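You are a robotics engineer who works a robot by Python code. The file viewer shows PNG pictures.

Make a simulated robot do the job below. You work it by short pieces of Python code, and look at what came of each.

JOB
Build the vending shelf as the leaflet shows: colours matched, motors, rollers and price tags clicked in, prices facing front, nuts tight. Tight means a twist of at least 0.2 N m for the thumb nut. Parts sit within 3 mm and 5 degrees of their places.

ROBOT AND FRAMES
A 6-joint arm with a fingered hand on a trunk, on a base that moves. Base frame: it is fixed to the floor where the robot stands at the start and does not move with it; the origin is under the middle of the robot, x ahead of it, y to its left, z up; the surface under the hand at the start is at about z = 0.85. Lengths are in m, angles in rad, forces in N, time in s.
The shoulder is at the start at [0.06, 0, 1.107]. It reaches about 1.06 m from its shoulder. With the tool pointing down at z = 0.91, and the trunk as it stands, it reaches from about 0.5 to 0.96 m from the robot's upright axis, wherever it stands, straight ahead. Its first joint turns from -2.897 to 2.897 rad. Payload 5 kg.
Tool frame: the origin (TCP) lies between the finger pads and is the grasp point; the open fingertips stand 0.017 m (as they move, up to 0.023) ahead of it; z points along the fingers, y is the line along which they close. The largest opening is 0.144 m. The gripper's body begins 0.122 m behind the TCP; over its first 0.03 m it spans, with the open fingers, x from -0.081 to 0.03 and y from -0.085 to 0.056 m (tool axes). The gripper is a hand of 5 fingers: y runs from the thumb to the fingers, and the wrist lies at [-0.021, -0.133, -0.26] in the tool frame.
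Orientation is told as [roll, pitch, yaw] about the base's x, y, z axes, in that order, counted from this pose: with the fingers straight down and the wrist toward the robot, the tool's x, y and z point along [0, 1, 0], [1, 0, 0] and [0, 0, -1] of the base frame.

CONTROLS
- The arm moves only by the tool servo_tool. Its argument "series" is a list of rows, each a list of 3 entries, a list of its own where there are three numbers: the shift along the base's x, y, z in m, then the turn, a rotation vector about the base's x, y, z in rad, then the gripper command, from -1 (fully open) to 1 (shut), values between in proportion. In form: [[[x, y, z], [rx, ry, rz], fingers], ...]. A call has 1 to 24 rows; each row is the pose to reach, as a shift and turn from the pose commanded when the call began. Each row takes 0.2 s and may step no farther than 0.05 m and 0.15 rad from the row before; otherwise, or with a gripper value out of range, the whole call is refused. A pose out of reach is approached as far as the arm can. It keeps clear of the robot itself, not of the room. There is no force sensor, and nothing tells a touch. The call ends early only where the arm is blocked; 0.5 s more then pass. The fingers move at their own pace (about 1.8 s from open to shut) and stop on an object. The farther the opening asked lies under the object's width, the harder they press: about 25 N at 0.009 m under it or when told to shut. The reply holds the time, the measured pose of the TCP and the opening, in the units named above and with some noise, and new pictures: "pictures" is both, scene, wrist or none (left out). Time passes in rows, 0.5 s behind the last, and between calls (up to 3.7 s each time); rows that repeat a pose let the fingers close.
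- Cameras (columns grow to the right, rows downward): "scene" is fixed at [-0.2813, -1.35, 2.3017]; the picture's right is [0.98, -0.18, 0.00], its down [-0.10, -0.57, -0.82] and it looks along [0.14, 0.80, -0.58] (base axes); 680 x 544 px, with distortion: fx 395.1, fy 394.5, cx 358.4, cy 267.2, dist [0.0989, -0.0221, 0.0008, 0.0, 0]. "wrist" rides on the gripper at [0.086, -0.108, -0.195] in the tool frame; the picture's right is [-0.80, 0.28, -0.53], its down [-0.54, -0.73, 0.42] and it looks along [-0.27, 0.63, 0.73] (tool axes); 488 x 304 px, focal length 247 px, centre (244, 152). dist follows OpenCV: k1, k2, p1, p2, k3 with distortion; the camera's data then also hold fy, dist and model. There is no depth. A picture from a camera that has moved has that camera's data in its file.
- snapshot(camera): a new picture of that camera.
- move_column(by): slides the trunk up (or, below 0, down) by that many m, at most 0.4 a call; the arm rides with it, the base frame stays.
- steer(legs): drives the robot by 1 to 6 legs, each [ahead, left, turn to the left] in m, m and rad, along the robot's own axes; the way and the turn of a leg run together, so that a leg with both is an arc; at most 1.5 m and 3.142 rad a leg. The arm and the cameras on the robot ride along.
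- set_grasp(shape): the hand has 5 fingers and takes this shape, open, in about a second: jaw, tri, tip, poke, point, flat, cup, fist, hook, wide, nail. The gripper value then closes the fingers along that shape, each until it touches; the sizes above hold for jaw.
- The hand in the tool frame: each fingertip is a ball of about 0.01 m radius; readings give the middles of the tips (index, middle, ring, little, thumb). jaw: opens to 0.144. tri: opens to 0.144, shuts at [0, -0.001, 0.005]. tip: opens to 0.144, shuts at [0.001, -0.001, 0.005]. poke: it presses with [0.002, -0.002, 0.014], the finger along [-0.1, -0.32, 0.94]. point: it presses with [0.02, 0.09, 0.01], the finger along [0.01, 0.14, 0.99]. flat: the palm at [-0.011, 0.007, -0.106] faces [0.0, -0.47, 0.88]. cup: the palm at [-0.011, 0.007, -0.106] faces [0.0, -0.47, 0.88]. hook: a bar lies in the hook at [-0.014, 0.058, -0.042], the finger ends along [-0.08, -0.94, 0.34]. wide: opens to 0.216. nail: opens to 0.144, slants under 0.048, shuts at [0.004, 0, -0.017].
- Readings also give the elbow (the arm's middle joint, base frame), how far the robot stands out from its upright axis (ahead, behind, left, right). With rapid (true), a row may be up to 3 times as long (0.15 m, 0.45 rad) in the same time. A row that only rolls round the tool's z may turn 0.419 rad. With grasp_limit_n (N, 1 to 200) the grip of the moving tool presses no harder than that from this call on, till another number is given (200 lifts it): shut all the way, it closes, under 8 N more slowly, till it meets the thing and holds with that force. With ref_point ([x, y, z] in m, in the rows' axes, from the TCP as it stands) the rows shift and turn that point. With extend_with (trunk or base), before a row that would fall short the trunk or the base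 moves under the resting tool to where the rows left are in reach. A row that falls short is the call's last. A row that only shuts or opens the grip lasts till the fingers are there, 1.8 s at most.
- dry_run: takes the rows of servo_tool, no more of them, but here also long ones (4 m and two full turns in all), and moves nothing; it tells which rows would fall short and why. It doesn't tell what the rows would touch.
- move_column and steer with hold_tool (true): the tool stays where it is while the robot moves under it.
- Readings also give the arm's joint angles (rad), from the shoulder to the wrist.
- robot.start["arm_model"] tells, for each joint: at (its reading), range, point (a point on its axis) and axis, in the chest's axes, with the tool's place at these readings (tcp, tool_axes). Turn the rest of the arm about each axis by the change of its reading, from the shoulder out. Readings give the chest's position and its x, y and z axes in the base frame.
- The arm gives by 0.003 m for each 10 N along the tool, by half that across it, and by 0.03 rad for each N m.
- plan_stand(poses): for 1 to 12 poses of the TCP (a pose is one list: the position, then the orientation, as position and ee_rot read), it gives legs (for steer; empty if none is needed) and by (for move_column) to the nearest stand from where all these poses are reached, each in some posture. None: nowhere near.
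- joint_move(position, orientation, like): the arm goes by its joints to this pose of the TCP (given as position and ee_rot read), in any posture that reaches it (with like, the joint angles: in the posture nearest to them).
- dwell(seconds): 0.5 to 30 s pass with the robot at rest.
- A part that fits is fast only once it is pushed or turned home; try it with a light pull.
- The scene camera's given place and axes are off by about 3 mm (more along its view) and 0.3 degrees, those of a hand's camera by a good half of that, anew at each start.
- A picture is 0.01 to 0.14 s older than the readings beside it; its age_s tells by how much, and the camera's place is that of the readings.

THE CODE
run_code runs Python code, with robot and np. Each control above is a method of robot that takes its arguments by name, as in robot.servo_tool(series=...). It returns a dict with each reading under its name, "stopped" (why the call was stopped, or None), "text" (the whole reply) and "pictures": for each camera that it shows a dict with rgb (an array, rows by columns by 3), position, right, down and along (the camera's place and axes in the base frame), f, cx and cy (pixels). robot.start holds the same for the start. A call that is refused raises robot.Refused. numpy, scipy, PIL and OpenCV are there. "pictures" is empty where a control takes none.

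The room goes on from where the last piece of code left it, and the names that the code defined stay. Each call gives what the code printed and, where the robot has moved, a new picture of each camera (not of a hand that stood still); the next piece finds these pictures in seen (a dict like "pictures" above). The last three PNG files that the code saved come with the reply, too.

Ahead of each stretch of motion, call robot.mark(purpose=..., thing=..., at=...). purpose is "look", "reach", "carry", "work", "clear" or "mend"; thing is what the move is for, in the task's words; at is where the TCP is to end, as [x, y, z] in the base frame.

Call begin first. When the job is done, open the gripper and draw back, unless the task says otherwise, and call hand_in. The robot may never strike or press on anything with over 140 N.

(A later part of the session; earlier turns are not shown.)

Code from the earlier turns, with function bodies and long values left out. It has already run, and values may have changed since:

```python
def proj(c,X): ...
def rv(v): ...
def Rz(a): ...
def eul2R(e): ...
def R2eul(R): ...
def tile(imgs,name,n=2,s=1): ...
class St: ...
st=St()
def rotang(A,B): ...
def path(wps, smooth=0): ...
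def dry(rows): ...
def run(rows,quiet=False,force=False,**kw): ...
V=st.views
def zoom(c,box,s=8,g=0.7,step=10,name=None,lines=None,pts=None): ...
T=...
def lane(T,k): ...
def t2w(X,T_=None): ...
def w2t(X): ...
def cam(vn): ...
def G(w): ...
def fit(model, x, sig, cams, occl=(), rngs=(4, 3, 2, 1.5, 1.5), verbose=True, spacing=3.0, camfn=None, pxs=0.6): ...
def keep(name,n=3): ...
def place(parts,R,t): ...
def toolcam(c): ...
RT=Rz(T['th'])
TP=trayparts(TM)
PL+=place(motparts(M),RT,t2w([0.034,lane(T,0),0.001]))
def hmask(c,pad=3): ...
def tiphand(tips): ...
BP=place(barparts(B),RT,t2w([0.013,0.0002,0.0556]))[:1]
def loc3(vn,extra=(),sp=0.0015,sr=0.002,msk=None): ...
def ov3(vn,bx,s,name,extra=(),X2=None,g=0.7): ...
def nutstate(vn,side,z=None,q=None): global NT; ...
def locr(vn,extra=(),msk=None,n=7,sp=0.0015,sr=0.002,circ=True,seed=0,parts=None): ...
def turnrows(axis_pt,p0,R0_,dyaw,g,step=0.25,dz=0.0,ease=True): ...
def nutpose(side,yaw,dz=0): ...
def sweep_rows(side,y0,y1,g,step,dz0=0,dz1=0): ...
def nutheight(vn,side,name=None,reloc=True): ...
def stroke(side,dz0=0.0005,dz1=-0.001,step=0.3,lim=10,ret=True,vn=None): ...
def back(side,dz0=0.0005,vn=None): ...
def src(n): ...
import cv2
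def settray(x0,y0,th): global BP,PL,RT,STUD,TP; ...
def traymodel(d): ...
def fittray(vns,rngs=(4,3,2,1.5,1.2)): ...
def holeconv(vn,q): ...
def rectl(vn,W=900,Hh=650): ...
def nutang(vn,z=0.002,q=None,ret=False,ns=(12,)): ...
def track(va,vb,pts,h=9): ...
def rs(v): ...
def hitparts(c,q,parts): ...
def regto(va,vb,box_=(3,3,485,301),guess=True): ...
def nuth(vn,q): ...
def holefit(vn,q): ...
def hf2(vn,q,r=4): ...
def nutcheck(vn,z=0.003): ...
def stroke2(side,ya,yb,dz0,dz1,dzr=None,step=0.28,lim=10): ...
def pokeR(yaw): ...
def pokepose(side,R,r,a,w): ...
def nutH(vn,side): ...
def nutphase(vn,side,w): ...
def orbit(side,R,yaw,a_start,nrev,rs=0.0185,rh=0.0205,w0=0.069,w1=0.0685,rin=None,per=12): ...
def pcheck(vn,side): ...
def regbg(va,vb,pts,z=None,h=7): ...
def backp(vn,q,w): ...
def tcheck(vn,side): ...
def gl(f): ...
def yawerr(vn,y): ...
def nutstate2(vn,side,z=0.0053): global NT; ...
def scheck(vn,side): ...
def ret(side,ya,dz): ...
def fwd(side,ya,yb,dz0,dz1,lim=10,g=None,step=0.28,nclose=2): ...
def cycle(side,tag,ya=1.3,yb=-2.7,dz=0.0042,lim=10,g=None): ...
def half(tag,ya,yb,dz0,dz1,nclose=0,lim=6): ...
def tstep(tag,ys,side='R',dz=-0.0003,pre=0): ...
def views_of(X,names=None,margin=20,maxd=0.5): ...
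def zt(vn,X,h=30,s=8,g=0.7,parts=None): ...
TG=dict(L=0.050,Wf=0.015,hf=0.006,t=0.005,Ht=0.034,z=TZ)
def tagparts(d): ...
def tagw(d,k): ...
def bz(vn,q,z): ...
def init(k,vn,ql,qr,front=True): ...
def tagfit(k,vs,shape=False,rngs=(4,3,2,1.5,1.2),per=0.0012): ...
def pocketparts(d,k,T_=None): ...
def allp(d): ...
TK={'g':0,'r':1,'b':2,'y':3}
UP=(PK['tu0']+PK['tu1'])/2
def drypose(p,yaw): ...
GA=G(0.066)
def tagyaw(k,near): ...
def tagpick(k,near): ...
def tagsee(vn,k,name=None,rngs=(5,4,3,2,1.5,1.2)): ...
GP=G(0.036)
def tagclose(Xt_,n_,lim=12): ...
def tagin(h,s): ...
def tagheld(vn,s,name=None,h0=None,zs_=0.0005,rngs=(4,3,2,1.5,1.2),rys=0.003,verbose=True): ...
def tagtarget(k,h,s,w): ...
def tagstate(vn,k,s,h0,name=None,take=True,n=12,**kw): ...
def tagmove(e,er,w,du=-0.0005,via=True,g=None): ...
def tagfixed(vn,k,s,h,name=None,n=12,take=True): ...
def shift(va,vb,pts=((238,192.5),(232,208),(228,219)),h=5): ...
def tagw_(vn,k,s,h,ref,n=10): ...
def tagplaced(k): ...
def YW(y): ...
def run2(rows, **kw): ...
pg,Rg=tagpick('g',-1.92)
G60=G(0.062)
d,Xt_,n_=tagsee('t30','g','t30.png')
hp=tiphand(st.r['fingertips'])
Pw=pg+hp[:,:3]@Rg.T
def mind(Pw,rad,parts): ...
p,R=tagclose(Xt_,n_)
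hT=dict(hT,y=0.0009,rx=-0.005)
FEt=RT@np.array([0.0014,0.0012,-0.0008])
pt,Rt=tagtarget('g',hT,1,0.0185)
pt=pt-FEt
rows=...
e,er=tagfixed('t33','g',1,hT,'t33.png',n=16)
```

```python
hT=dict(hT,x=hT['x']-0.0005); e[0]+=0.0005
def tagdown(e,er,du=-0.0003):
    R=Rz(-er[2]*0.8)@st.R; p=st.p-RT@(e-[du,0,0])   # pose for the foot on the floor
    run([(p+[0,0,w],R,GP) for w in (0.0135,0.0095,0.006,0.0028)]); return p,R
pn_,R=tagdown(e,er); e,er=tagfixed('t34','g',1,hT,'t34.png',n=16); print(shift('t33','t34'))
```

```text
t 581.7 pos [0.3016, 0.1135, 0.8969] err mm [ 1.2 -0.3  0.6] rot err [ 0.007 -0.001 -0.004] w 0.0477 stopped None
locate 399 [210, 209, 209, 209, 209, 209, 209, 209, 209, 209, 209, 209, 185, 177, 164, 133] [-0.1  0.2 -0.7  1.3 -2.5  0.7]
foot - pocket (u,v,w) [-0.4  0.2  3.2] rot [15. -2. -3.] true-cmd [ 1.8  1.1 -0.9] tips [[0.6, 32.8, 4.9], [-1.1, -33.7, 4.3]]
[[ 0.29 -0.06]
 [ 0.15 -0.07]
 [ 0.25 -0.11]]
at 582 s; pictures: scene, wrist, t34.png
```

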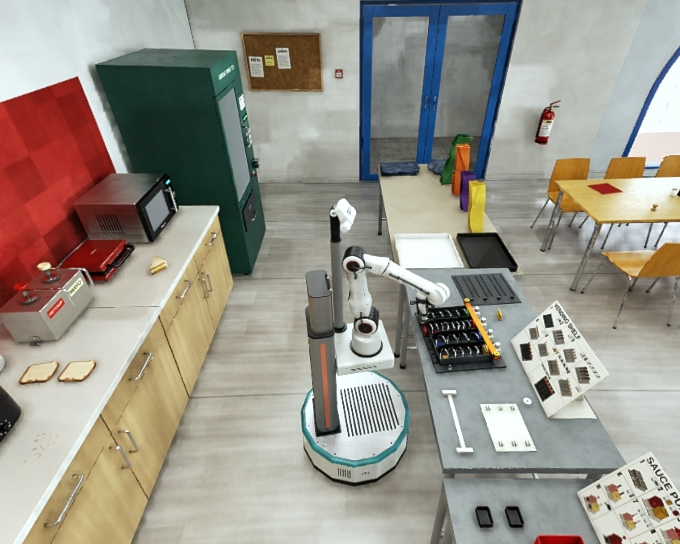

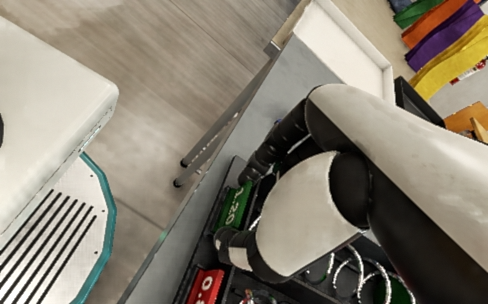

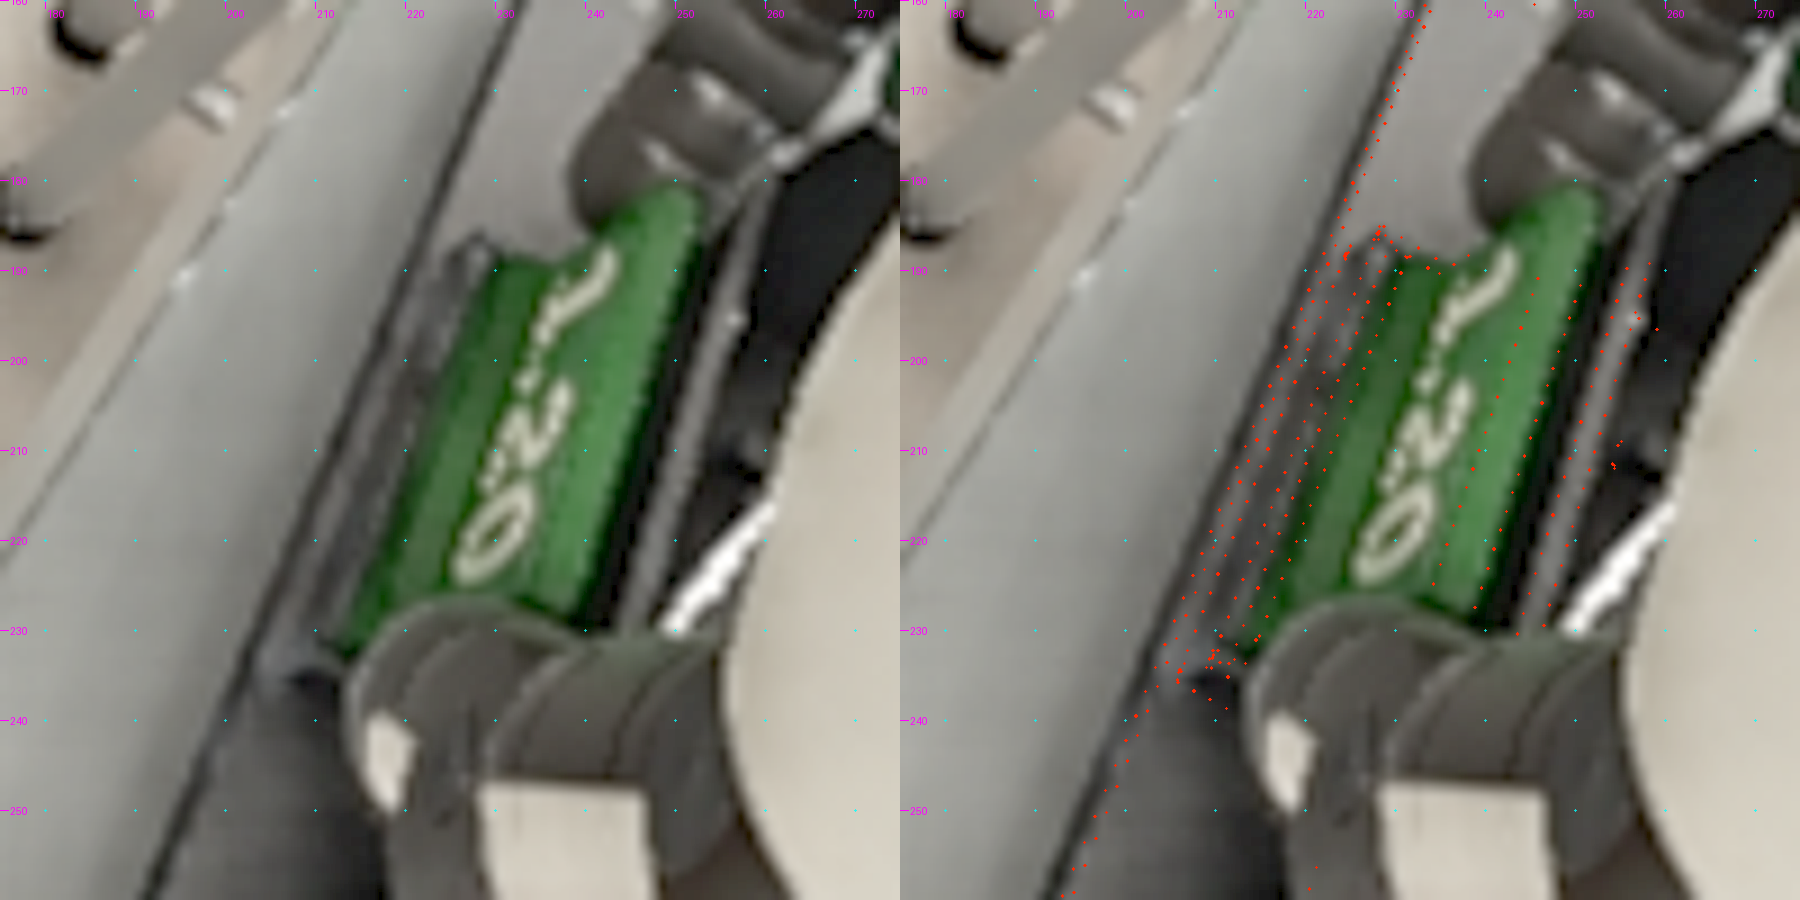

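```python
def tagpress(k,s,ref,tag):
    robot.mark(purpose='work',thing='price tag',at=[float(x) for x in pn_])
    run([(st.p,R,GP)]+[(pn_+[0,0,dz],R,GP) for dz in (-0.001,-0.005,-0.0095,-0.0138,-0.0138)],grasp_limit_n=25); tagw_(tag+'a',k,s,hT,ref)
    run([(pn_+[0,0,-0.0095],R,GP),(pn_+[0,0,-0.006],R,GP)],grasp_limit_n=25,quiet=True)
    run([(pn_+[0,0,-0.0055],R,GP)]*3+[(pn_+[0,0,dz],R,GP) for dz in (-0.003,0,0.003)],grasp_limit_n=2); tagw_(tag+'b',k,s,hT,ref)
    tile([zoom(V[v],(180,165,270,304),6,0.55) for v in(ref,tag+'a',tag+'b')],tag+'z.png',3)
pn_=pn_-[0,0,0.0003]
tagpress('g',1,'t34','t35')
```

```text
t 583.0 pos [0.3046, 0.1129, 0.8867] err mm [ 4.2 -0.9  7.3] rot err [ 0.009 -0.006 -0.005] w 0.0462 stopped None
locate 314 [134, 134, 134, 134, 134, 133, 133, 132, 82, 82] [ 0.6 -0.2 -0.3  0.8 -1.2 -0.1]
foot - pocket (u,v,w) [ 0.4  0.7 -5.7] rot [15. -6. -5.] true-cmd [2.5 1.7 7.1] tips [[-0.7, 32.0, 5.6], [-1.1, -33.7, 4.3]]
   shift [ 3.08 -0.87] in-hand dx -0.8 dz -4.7 -> foot w -1.0 u 1.2
t 585.5 pos [0.3028, 0.1137, 0.8955] err mm [ 2.4 -0.1 -0.7] rot err [ 0.006 -0.002 -0.003] w 0.0482 stopped None
locate 389 [181, 181, 180, 180, 180, 179, 163, 160, 136, 90] [ 0.2  0.9 -0.6  0.8 -0.7  1.6]
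foot - pocket (u,v,w) [-1.   0.8  2.7] rot [13. -1. -2.] true-cmd [ 1.3  1.8 -1.3] tips [[-0.6, 34.3, 4.5], [0.3, -34.9, 3.5]]
   shift [-0.2   2.28] in-hand dx -2.3 dz 4.1 -> foot w -1.4 u 1.4
at 585 s; pictures: scene, wrist, t35z.png
```

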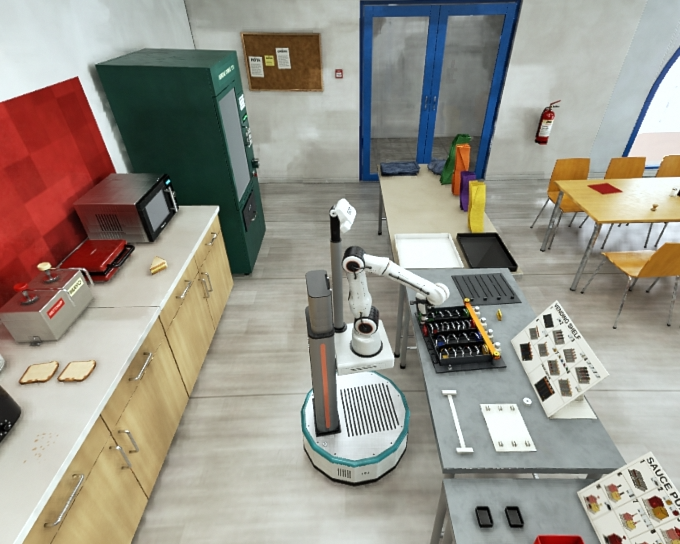

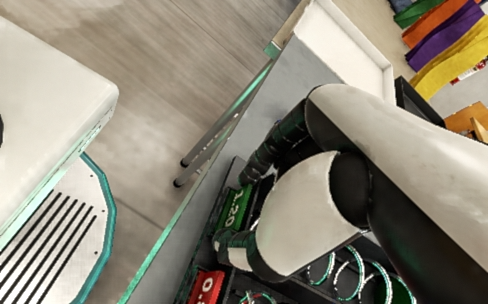

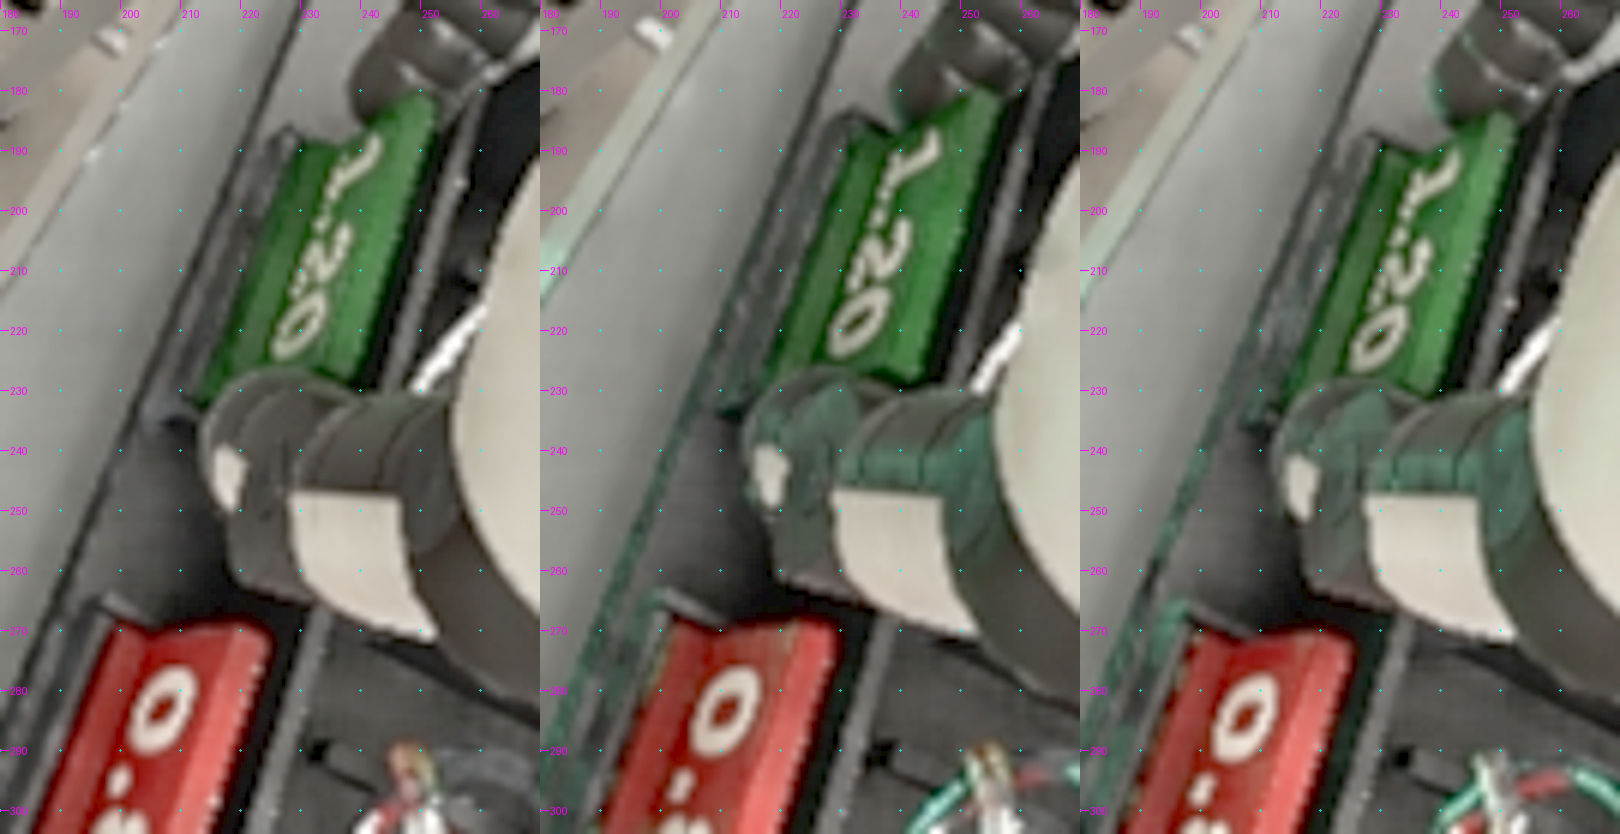

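```python
run([(pn_+[0,0,0.003],R,GP)]*5,grasp_limit_n=2.5); print(np.array(st.r['fingertips'])[[0,4]]); keep('t36')
run([(pn_+[0,0,0.0048],R,GP),(pn_+[0,0,0.0065],R,GP)],grasp_limit_n=2.5); tagw_('t37','g',1,hT,'t34')
tile([zoom(V[v],(195,170,265,260),8,0.55) for v in('t35b','t36','t37')],'t37z.png',3)
```

```text
t 586.6 pos [0.3028, 0.1137, 0.8957] err mm [ 2.4 -0.1 -0.5] rot err [ 0.006 -0.002 -0.003] w 0.0466 stopped None
[[-0.0004  0.0347  0.006 ]
 [ 0.0003 -0.0349  0.0035]]
t 587.3 pos [0.3016, 0.1136, 0.8988] err mm [ 1.2 -0.2 -0.9] rot err [ 0.006 -0.004 -0.003] w 0.0466 stopped None
locate 400 [212, 211, 211, 211, 209, 207, 205, 185, 169, 100] [-0.4  1.2 -1.4  1.9 -2.  -0.5]
foot - pocket (u,v,w) [-1.2  0.7  5.4] rot [12. -5. -2.] true-cmd [ 0.9  1.7 -2.1] tips [[-0.4, 34.7, 6.0], [0.8, -34.3, 4.5]]
   shift [-1.61  3.23] in-hand dx -2.5 dz 7.2 -> foot w -1.8 u 1.3
at 587 s; pictures: scene, wrist, t37z.png
```

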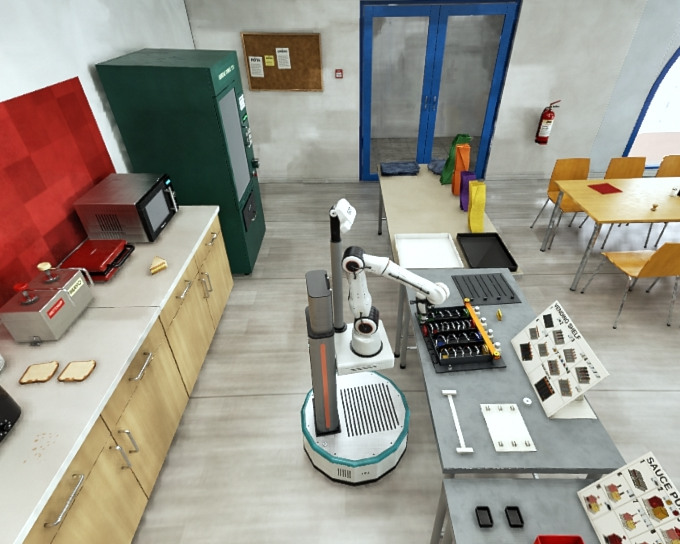

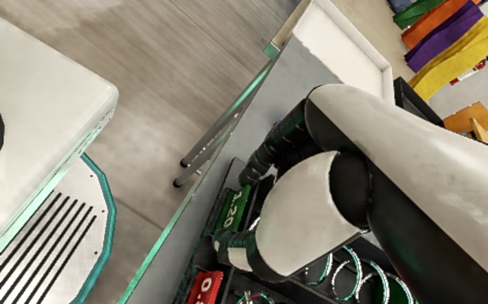

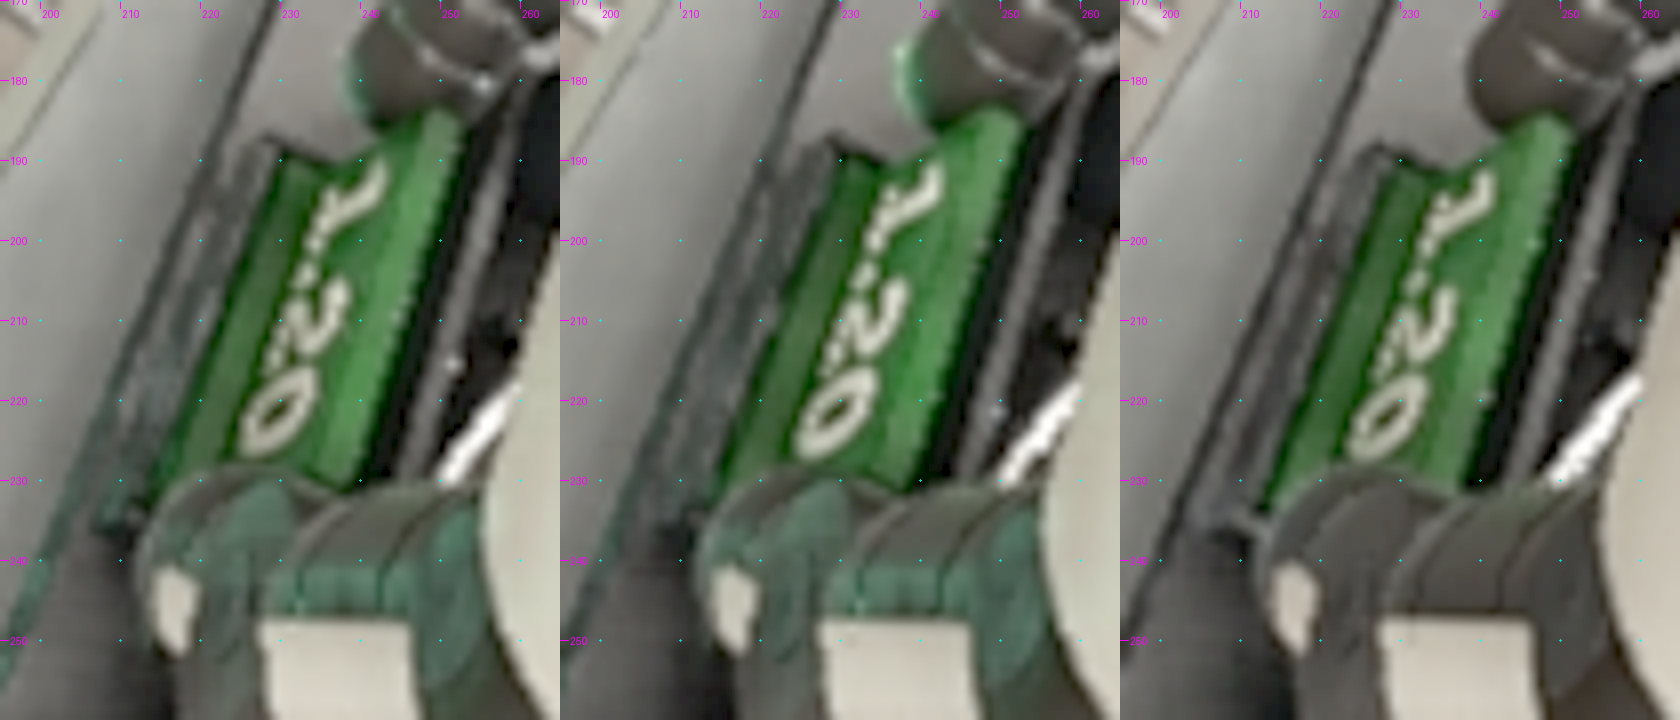

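```python
TAGS=tagplaced('r')+tagplaced('g')
pg,Rg=tagpick('b',0.89); print(pg,R2eul(Rg))
p=st.p.copy()
robot.mark(purpose='clear',thing='green price tag',at=[float(x) for x in p+[0,0,0.04]])
run([(p,R,G(0.056)),(p+[0,0,0.015],R,G(0.06)),(p+[0,0,0.04],R,GA)],grasp_limit_n=12)
rows=path([(np.array([0.312,0.16,0.96]),YW(1.38),GA,0.04,0.145),(pg+[-0.008,-0.03,0.065],YW(0.97),GA,0.04,0.145),(pg+[0,0,0.036],Rg,GA,0.022,0.1)],1)
robot.mark(purpose='reach',thing='blue price tag',at=[float(x) for x in pg])
run2(rows); d,Xt_,n_=tagsee('t40','b','t40.png')
```

```text
[0.3621 0.3131 0.8808] [0.    0.    0.889]
t 589.4 pos [0.3015, 0.115, 0.9403] err mm [1.1 1.2 0.6] rot err [ 0.006 -0.002 -0.003] w 0.0639 stopped None
t 591.4 pos [0.362, 0.3127, 0.9184] err mm [-0.1 -0.4  1.6] rot err [-0.005  0.005 -0.001] w 0.0634 stopped None
n [164] med res 0.16 bx=362.4(0.2) by=310.9(0.2) ba=-688.8(4.8)
grip point in tool [-1.6 -0.8 40.8] normal in tool [-1.    -0.007 -0.002] tips [[0.4, 43.0, 5.7], [0.9, -44.4, 3.7]] off [-0.2 -0.4  0.3]
at 591 s; pictures: scene, wrist, t40.png
```

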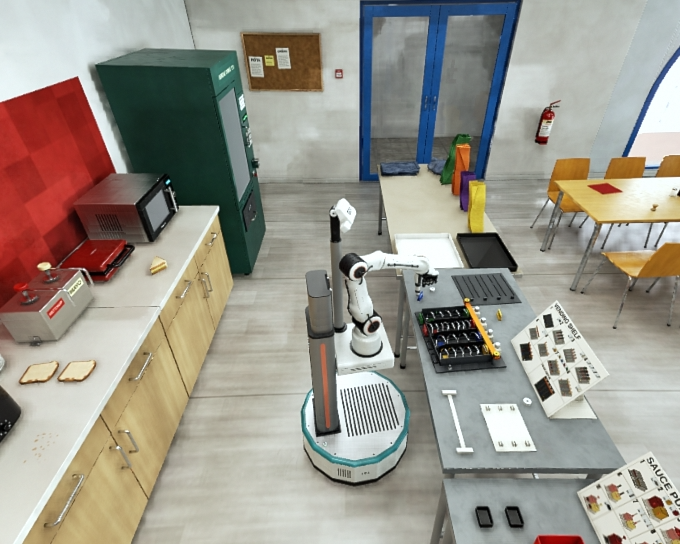

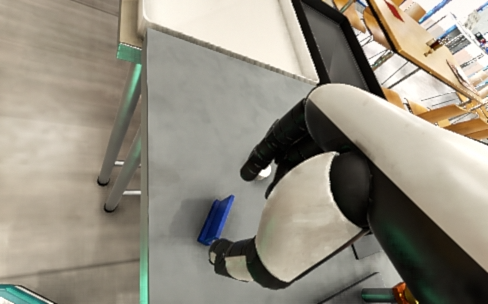

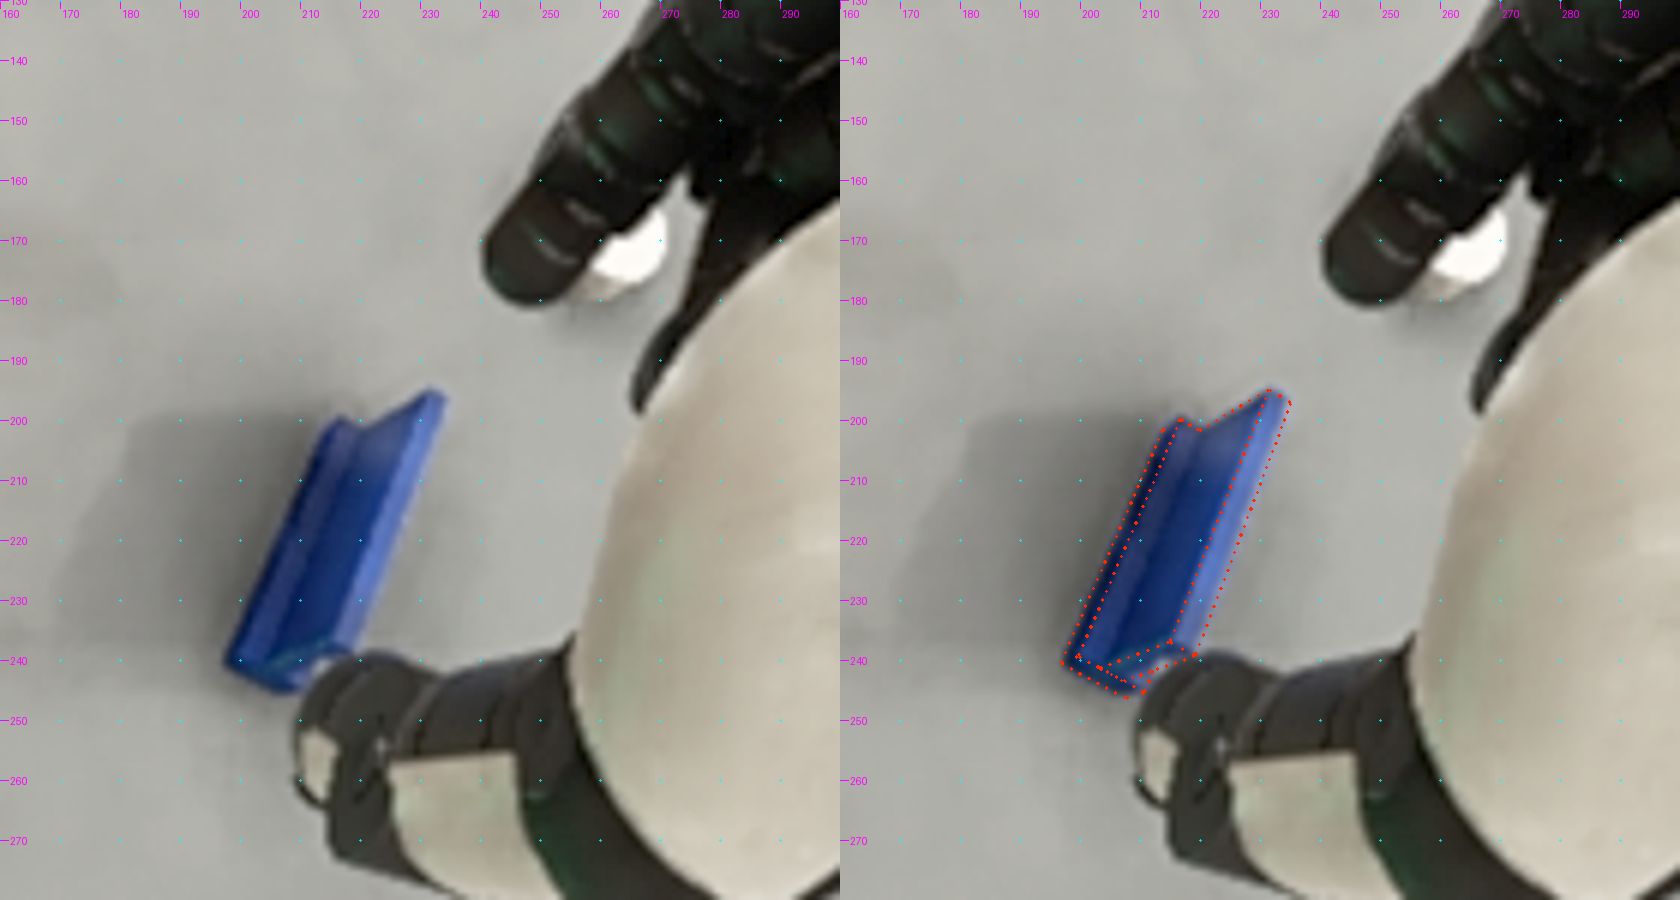

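```python
TIPC=np.array([0.0002,0,0.0045])
p,R=tagclose(Xt_,n_); keep('t41')
robot.mark(purpose='carry',thing='blue price tag',at=[float(x) for x in t2w([UP,lane(T,2),0.032])])
run(path([(p+[0,0,0.006],R,GP),(p+[0,0,0.04],R,GP,0.02)])); keep('t42')
h11=tagheld('t41',-1); hT=tagheld('t42',-1,'t42.png'); print(V['t42']['tips'])
```

```text
t 594.1 pos [0.3638, 0.3086, 0.8806] err mm [ 0.8 -2.7  0.6] rot err [ 0.005 -0.004 -0.   ] w 0.0451 stopped None
t 595.2 pos [0.3645, 0.3093, 0.9208] err mm [ 1.5 -2.   0.8] rot err [ 0.005 -0.004 -0.   ] w 0.0451 stopped None
n [206] med res 0.13 x=1.2(0.2) y=1.2(0.4) z=4.5(0.5) rx=-19.2(10.8) ry=-0.8(2.5) rz=-12.2(5.6) e=-0.3(0.1)
n [204] med res 0.10 x=1.3(0.2) y=1.1(0.3) z=4.3(0.5) rx=-14.4(10.4) ry=-0.3(2.6) rz=-11.3(5.3) e=-0.3(0.1)
[[-0.0004, 0.0331, 0.0058], [-0.0119, -0.0028, -0.0839], [-0.0363, -0.0059, -0.0936], [-0.0523, -0.0068, -0.1], [0.0002, -0.0333, 0.0041]]
at 595 s; pictures: scene, wrist, t42.png
```

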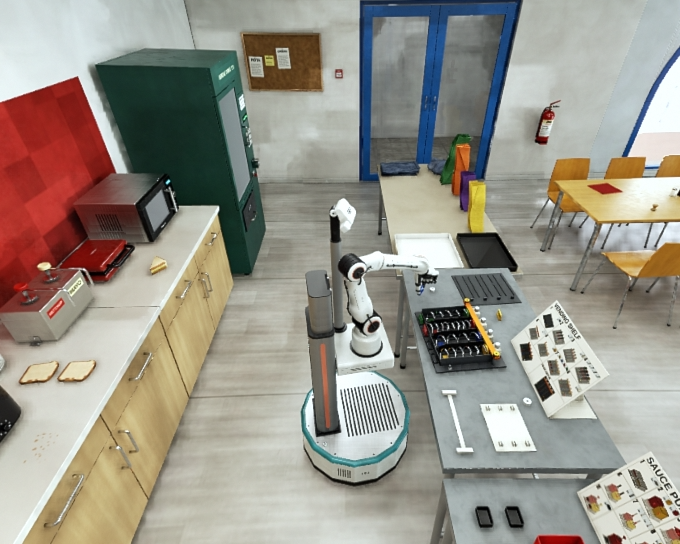

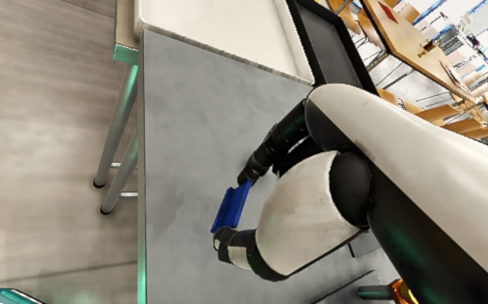

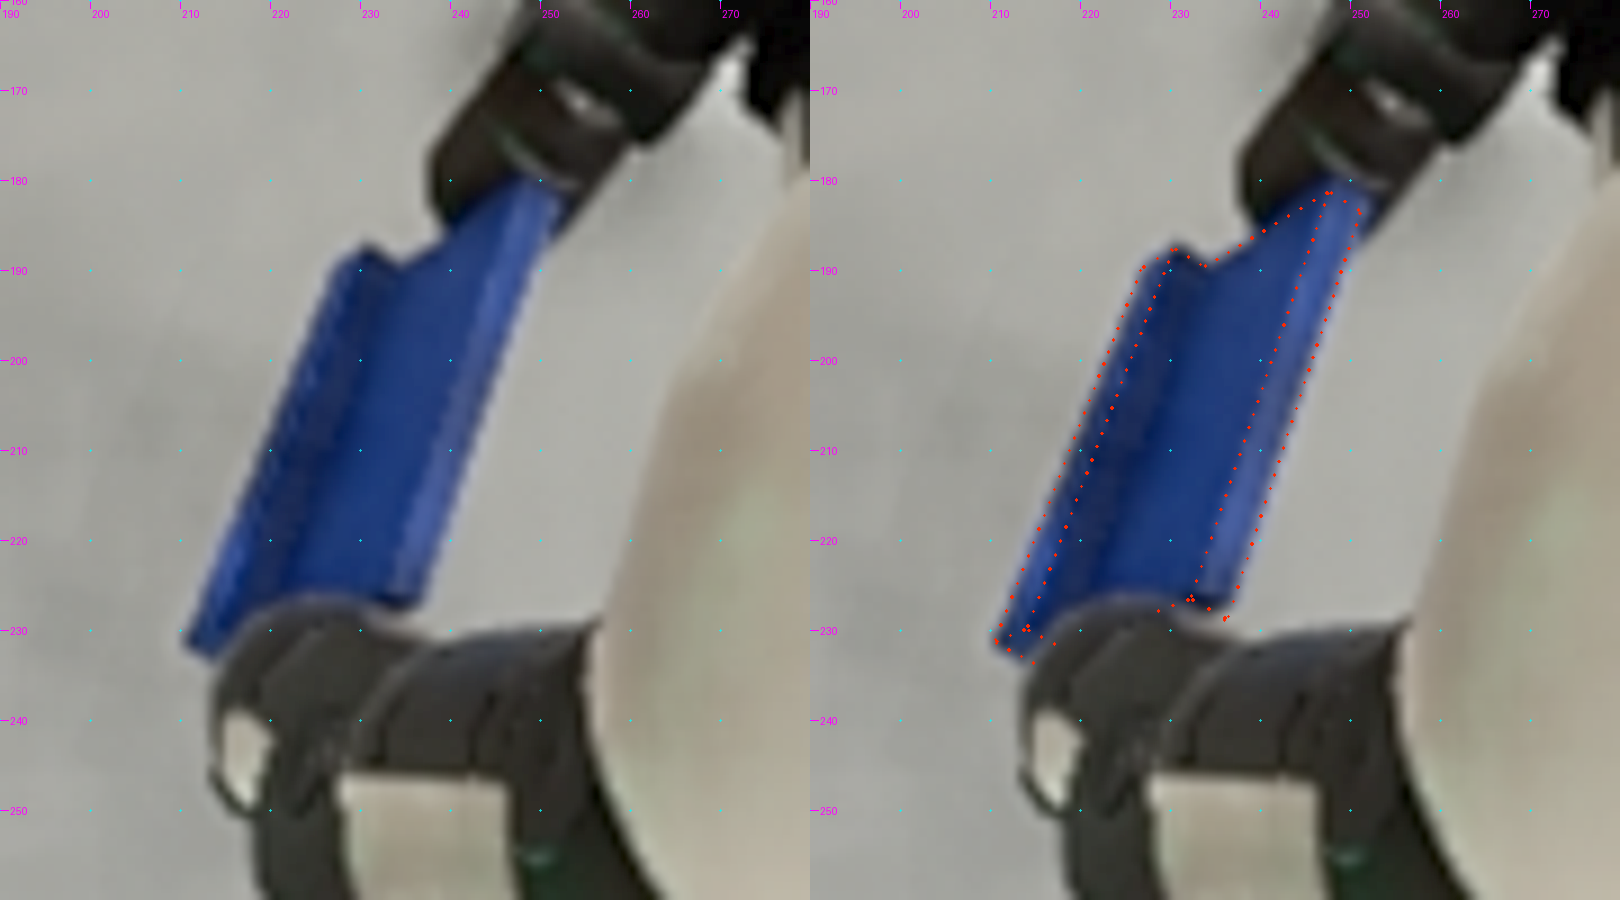

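```python
hT=dict(hT,rx=-0.005)
pt,Rt=tagtarget('b',hT,-1,0.0195); pt=pt-RT@np.array([0.0012,0.0015,-0.0005])
rows=path([(st.p+[0.02,-0.03,0.05],YW(0.6),GP,0.035,0.145),(np.array([0.42,0.13,0.985]),YW(-0.4),GP,0.04,0.145),(pt+[0.035,0.015,0.07],YW(-1.42),GP,0.04,0.145),(pt+[0,0,0.035],Rt,GP,0.03),(pt,Rt,GP,0.018)],1)
print(len(rows)); run2(rows)
h,e,er=tagstate('t43','b',-1,hT,'t43.png',n=16)
```

```text
21
t 599.8 pos [0.2933, -0.0545, 0.9108] err mm [ 0.8 -0.4 -1.4] rot err [-0.004  0.002  0.001] w 0.045 stopped None
n [211] med res 0.15 x=0.9(0.2) y=1.2(0.4) z=4.4(0.5) rx=-19.4(11.1) ry=-2.9(2.6) rz=-28.2(5.8) e=-0.3(0.1)
locate 1546 [888, 888, 887, 887, 887, 887, 886, 886, 886, 885, 796, 795, 794, 793, 579, 373] [-1.1  1.5 -0.7 -8.2  2.1 -0.6]
foot - pocket (u,v,w) [-2.8 -0.1 17.9] rot [-30.   6.  16.] true-cmd [-1.   2.2 -2.1] tips [[-0.4, 33.1, 5.8], [-1.2, -33.3, 4.5]]
at 600 s; pictures: scene, wrist, t43.png
```

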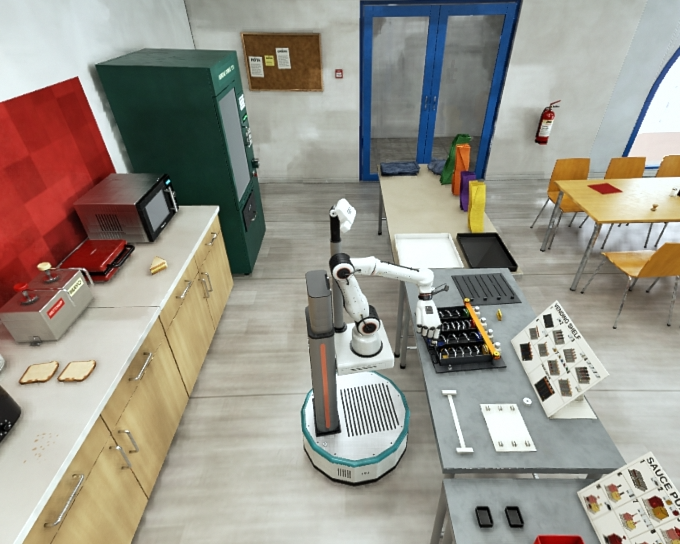

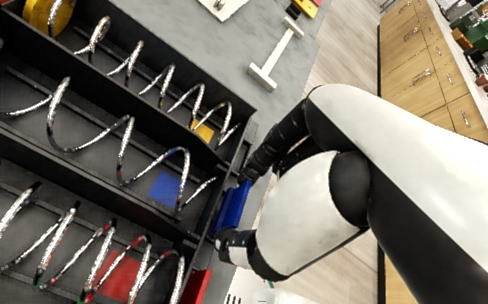

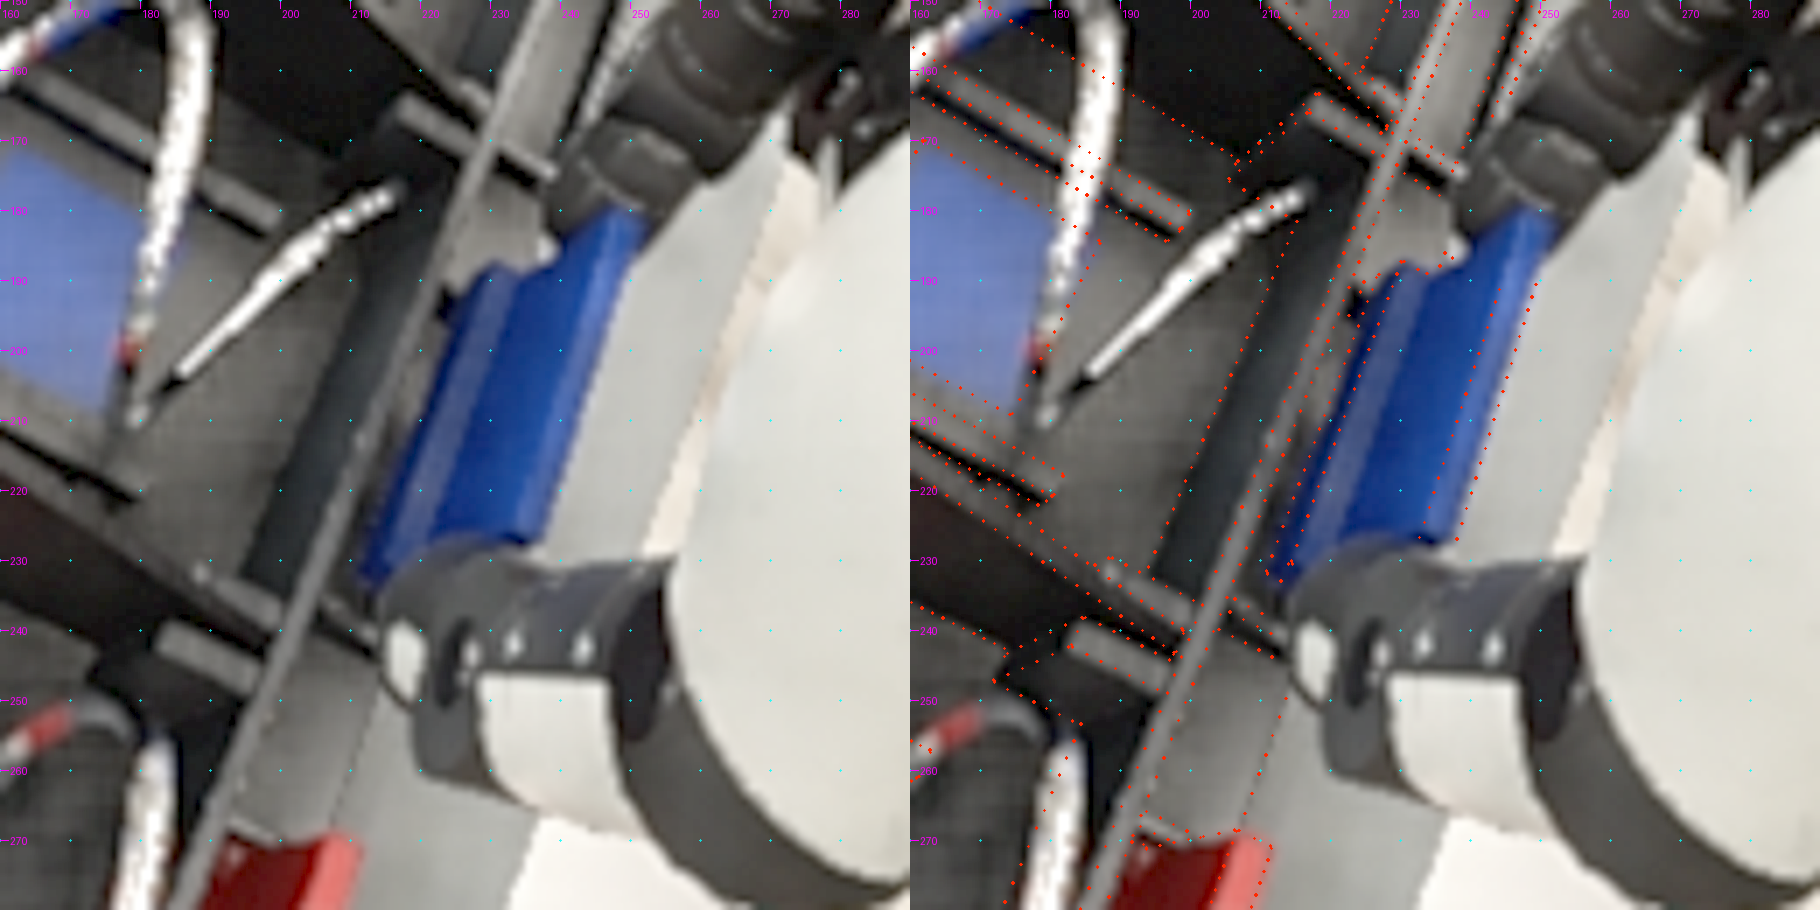

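```python
def seatfit(k,vs,shape=None):
    cs=[cam(v) for v in vs]
    for c_ in cs: c_['mask']=hmask(c_,2)
    def model(h):
        e_=h['e']; d=dict(TG); d.update(L=TG['L']+2*e_,Wf=TG['Wf']+2*e_,t=TG['t']+2*e_,Ht=TG['Ht']+e_)
        return place(tagparts(d),RT@rv(np.array([h['rx'],h['ry'],h['rz']]))@Rz(np.pi),t2w([UP+h['u'],lane(T,TK[k])+h['v'],h['w']]))
    return fit(model,dict(u=0,v=0,w=0,rx=0,ry=0,rz=0,e=0),dict(u=.002,v=.002,w=.002,rx=.01,ry=.01,rz=.03,e=.0005),cs,occl=TP,rngs=(3,2,1.5,1.2),spacing=1.0)
seatfit('r',['t33','t34','t37','t43']);
```

```text
n [121, 125, 121, 86] med res 0.13 u=0.0(0.1) v=0.6(0.1) w=1.2(0.2) rx=-2.2(5.2) ry=1.4(2.9) rz=-2.3(4.3) e=0.0(0.0)
at 600 s; pictures: none, as the robot has not moved
```

```python
hT=dict(h); hT['rz']=-0.022; er[2]=0.010
pn_,R=tagdown(e,er,du=-0.0006); h,e,er=tagstate('t44','b',-1,hT,'t44.png',n=12); e,er=tagfixed('t44','b',-1,hT,None,n=10,take=False)
```

```text
t 600.8 pos [0.2957, -0.0544, 0.8978] err mm [ 1.1 -0.3  0.7] rot err [-0.002  0.003 -0.003] w 0.045 stopped None
n [205] med res 0.11 x=0.9(0.2) y=1.0(0.4) z=4.5(0.5) rx=-27.3(11.9) ry=-3.3(2.5) rz=-32.8(5.8) e=-0.2(0.1)
locate 1453 [752, 752, 752, 742, 682, 680, 456, 452, 425, 380, 366, 362] [-1.1  2.3 -2.2 -6.3  1.9  1.3]
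foot - pocket (u,v,w) [-1.6 -0.4  3.5] rot [-38.   8.  11.] true-cmd [-1.9  1.8 -1.4] tips [[-0.4, 33.1, 5.8], [-1.2, -33.3, 4.5]]
locate 1453 [752, 752, 752, 742, 682, 456, 452, 380, 366, 362] [-1.1  2.3 -2.2 -6.3  1.9  1.3]
foot - pocket (u,v,w) [-1.6 -0.4  3.5] rot [-31.   8.  -0.] true-cmd [-1.9  1.8 -1.4] tips [[-0.4, 33.1, 5.8], [-1.2, -33.3, 4.5]]
at 601 s; pictures: scene, wrist, t44.png
```

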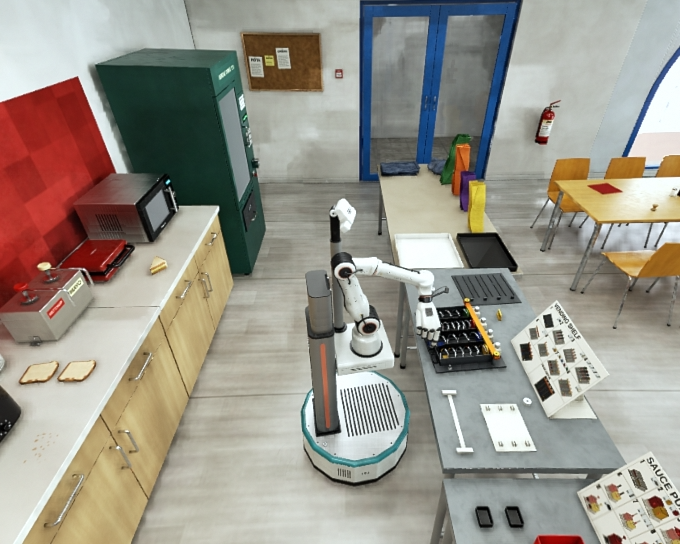

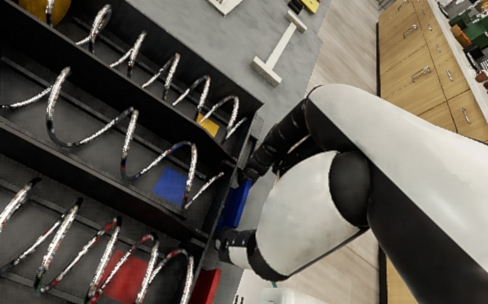

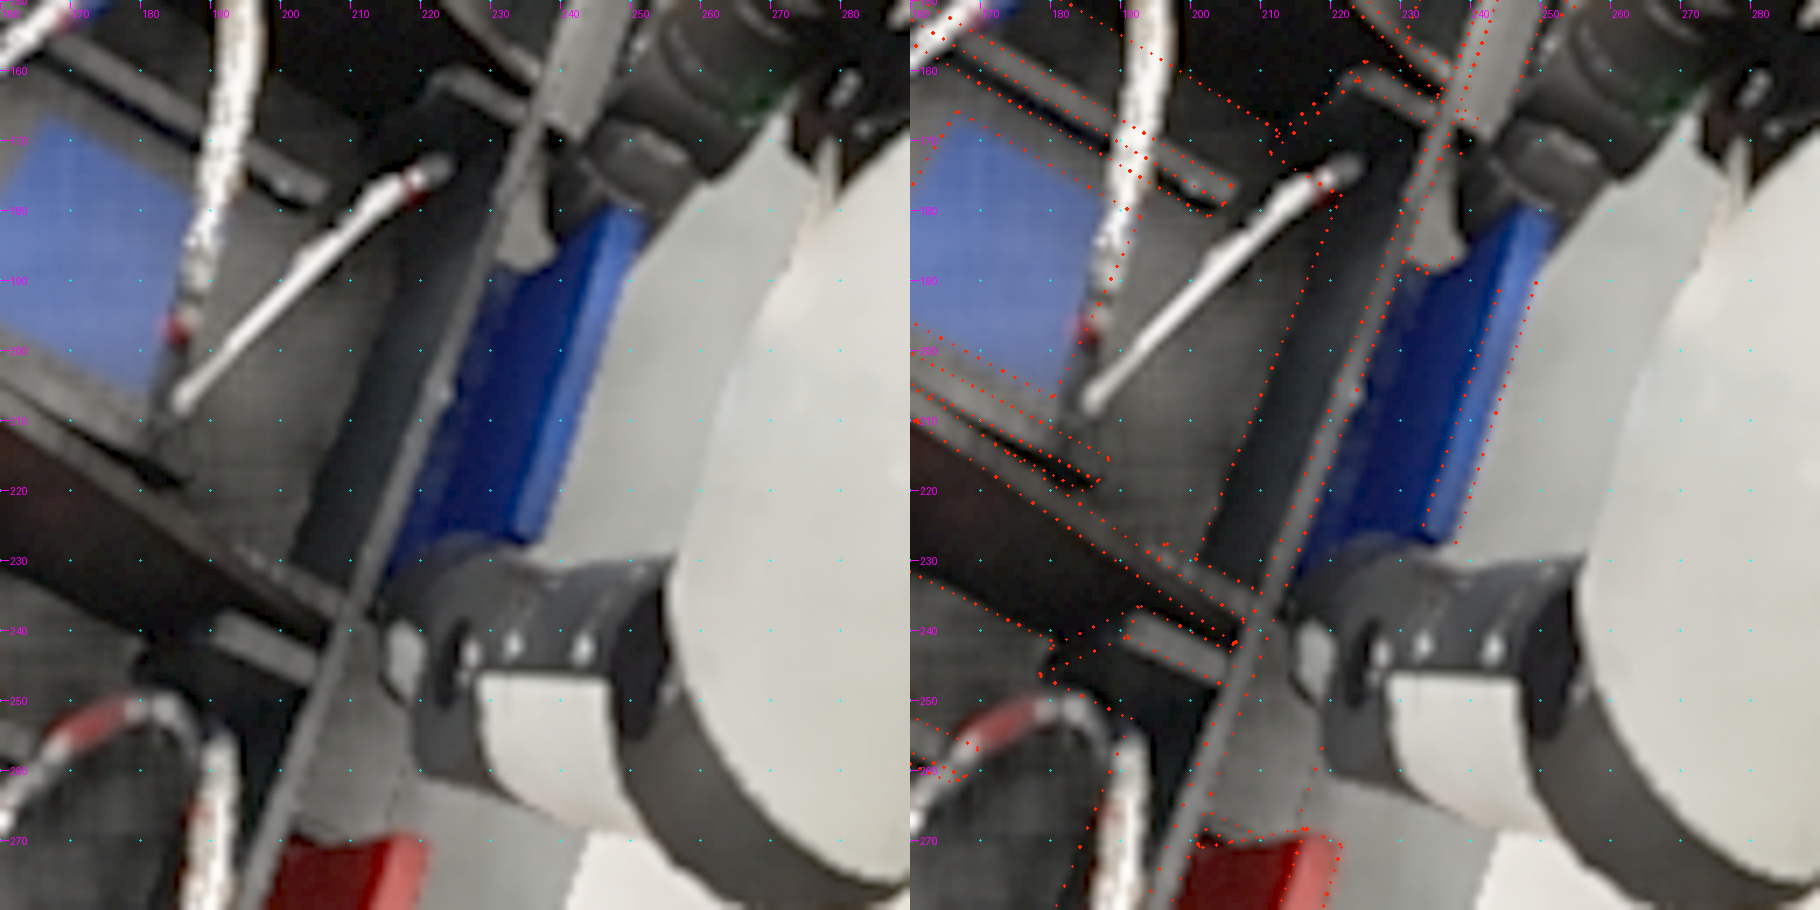

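```python
def seatw(k,vn):
    c_=cam(vn); ct=toolcam(V[vn]); m=np.zeros((304,488),np.uint8); q=proj(ct,np.array(V[vn]['tips'])[4]); cv2.circle(m,(int(q[0]),int(q[1])),13,1,-1); cv2.rectangle(m,(int(q[0]),int(q[1])-11),(300,303),1,-1); c_['mask']=m
    def model(h):
        e_=h['e']; d=dict(TG); d.update(L=TG['L']+2*e_,Wf=TG['Wf']+2*e_,t=TG['t']+2*e_,Ht=TG['Ht']+e_)
        return place(tagparts(d),RT@Rz(h['rz']+np.pi),t2w([UP+h['u'],lane(T,TK[k])+h['v'],h['w']]))
    h=fit(model,dict(u=0,v=0,w=0.001,rz=0,e=0),dict(u=.0005,v=.0007,w=.004,rz=.02,e=.0004),[c_],occl=TP,rngs=(4,3,2,1.5,1.2),spacing=1.0); return model(h)
def tagpress(k,s,ref,tag):
    robot.mark(purpose='work',thing='price tag',at=[float(x) for x in pn_])
    run([(pn_+[0,0,0.003],R,GP)]+[(pn_+[0,0,dz],R,GP) for dz in (-0.001,-0.005,-0.0095,-0.0138,-0.0138)],grasp_limit_n=25); tagfixed(tag+'a',k,s,hT,None,n=10); seatw(k,tag+'a')
    run([(pn_+[0,0,-0.0095],R,GP),(pn_+[0,0,-0.006],R,GP)],grasp_limit_n=25,quiet=True)
    run([(pn_+[0,0,-0.0055],R,GP)]*4+[(pn_+[0,0,dz],R,GP) for dz in (-0.003,0,0.0025,0.005)],grasp_limit_n=2.5); tagfixed(tag+'b',k,s,hT,None,n=10); P_=seatw(k,tag+'b')
    tile([zoom(V[v],(180,165,270,304),6,0.55) for v in(ref,tag+'a',tag+'b')],tag+'z.png',3)
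pn_=pn_+RT@np.array([0.0008,0.0002,-0.0005])
tagpress('b',-1,'t44','t45')
```

```text
t 602.1 pos [0.2969, -0.0543, 0.8875] err mm [ 1.4 -0.3  7.5] rot err [-0.005 -0.003 -0.002] w 0.044 stopped None
locate 1402 [735, 733, 733, 731, 712, 674, 673, 373, 363, 319] [-1.6  2.  -3.1 -9.1  2.5 -0.5]
foot - pocket (u,v,w) [ 0.5 -0.8 -6.4] rot [-34.   2.  -0.] true-cmd [-0.9  1.4  5.8] tips [[0.2, 31.7, 4.8], [-2.2, -31.9, 3.8]]
n [119] med res 0.07 u=-0.0(0.4) v=0.1(0.4) w=0.8(0.8) rz=-12.0(4.5) e=-0.3(0.1)
t 604.9 pos [0.2965, -0.0541, 0.8978] err mm [ 1.  -0.1 -1. ] rot err [-0.005  0.002  0.   ] w 0.0437 stopped None
locate 1426 [762, 761, 760, 695, 692, 595, 580, 374, 330, 318] [-1.9  2.4 -2.4 -7.7  1.7 -0.3]
foot - pocket (u,v,w) [-0.1 -0.5  4.5] rot [-30.   7.   1.] true-cmd [-1.3  1.5 -2. ] tips [[0.0, 34.3, 5.9], [-1.2, -33.5, 5.4]]
n [108] med res 0.05 u=-0.3(0.4) v=0.4(0.5) w=0.6(0.8) rz=-12.0(4.7) e=-0.3(0.1)
at 605 s; pictures: scene, wrist, t45z.png
```

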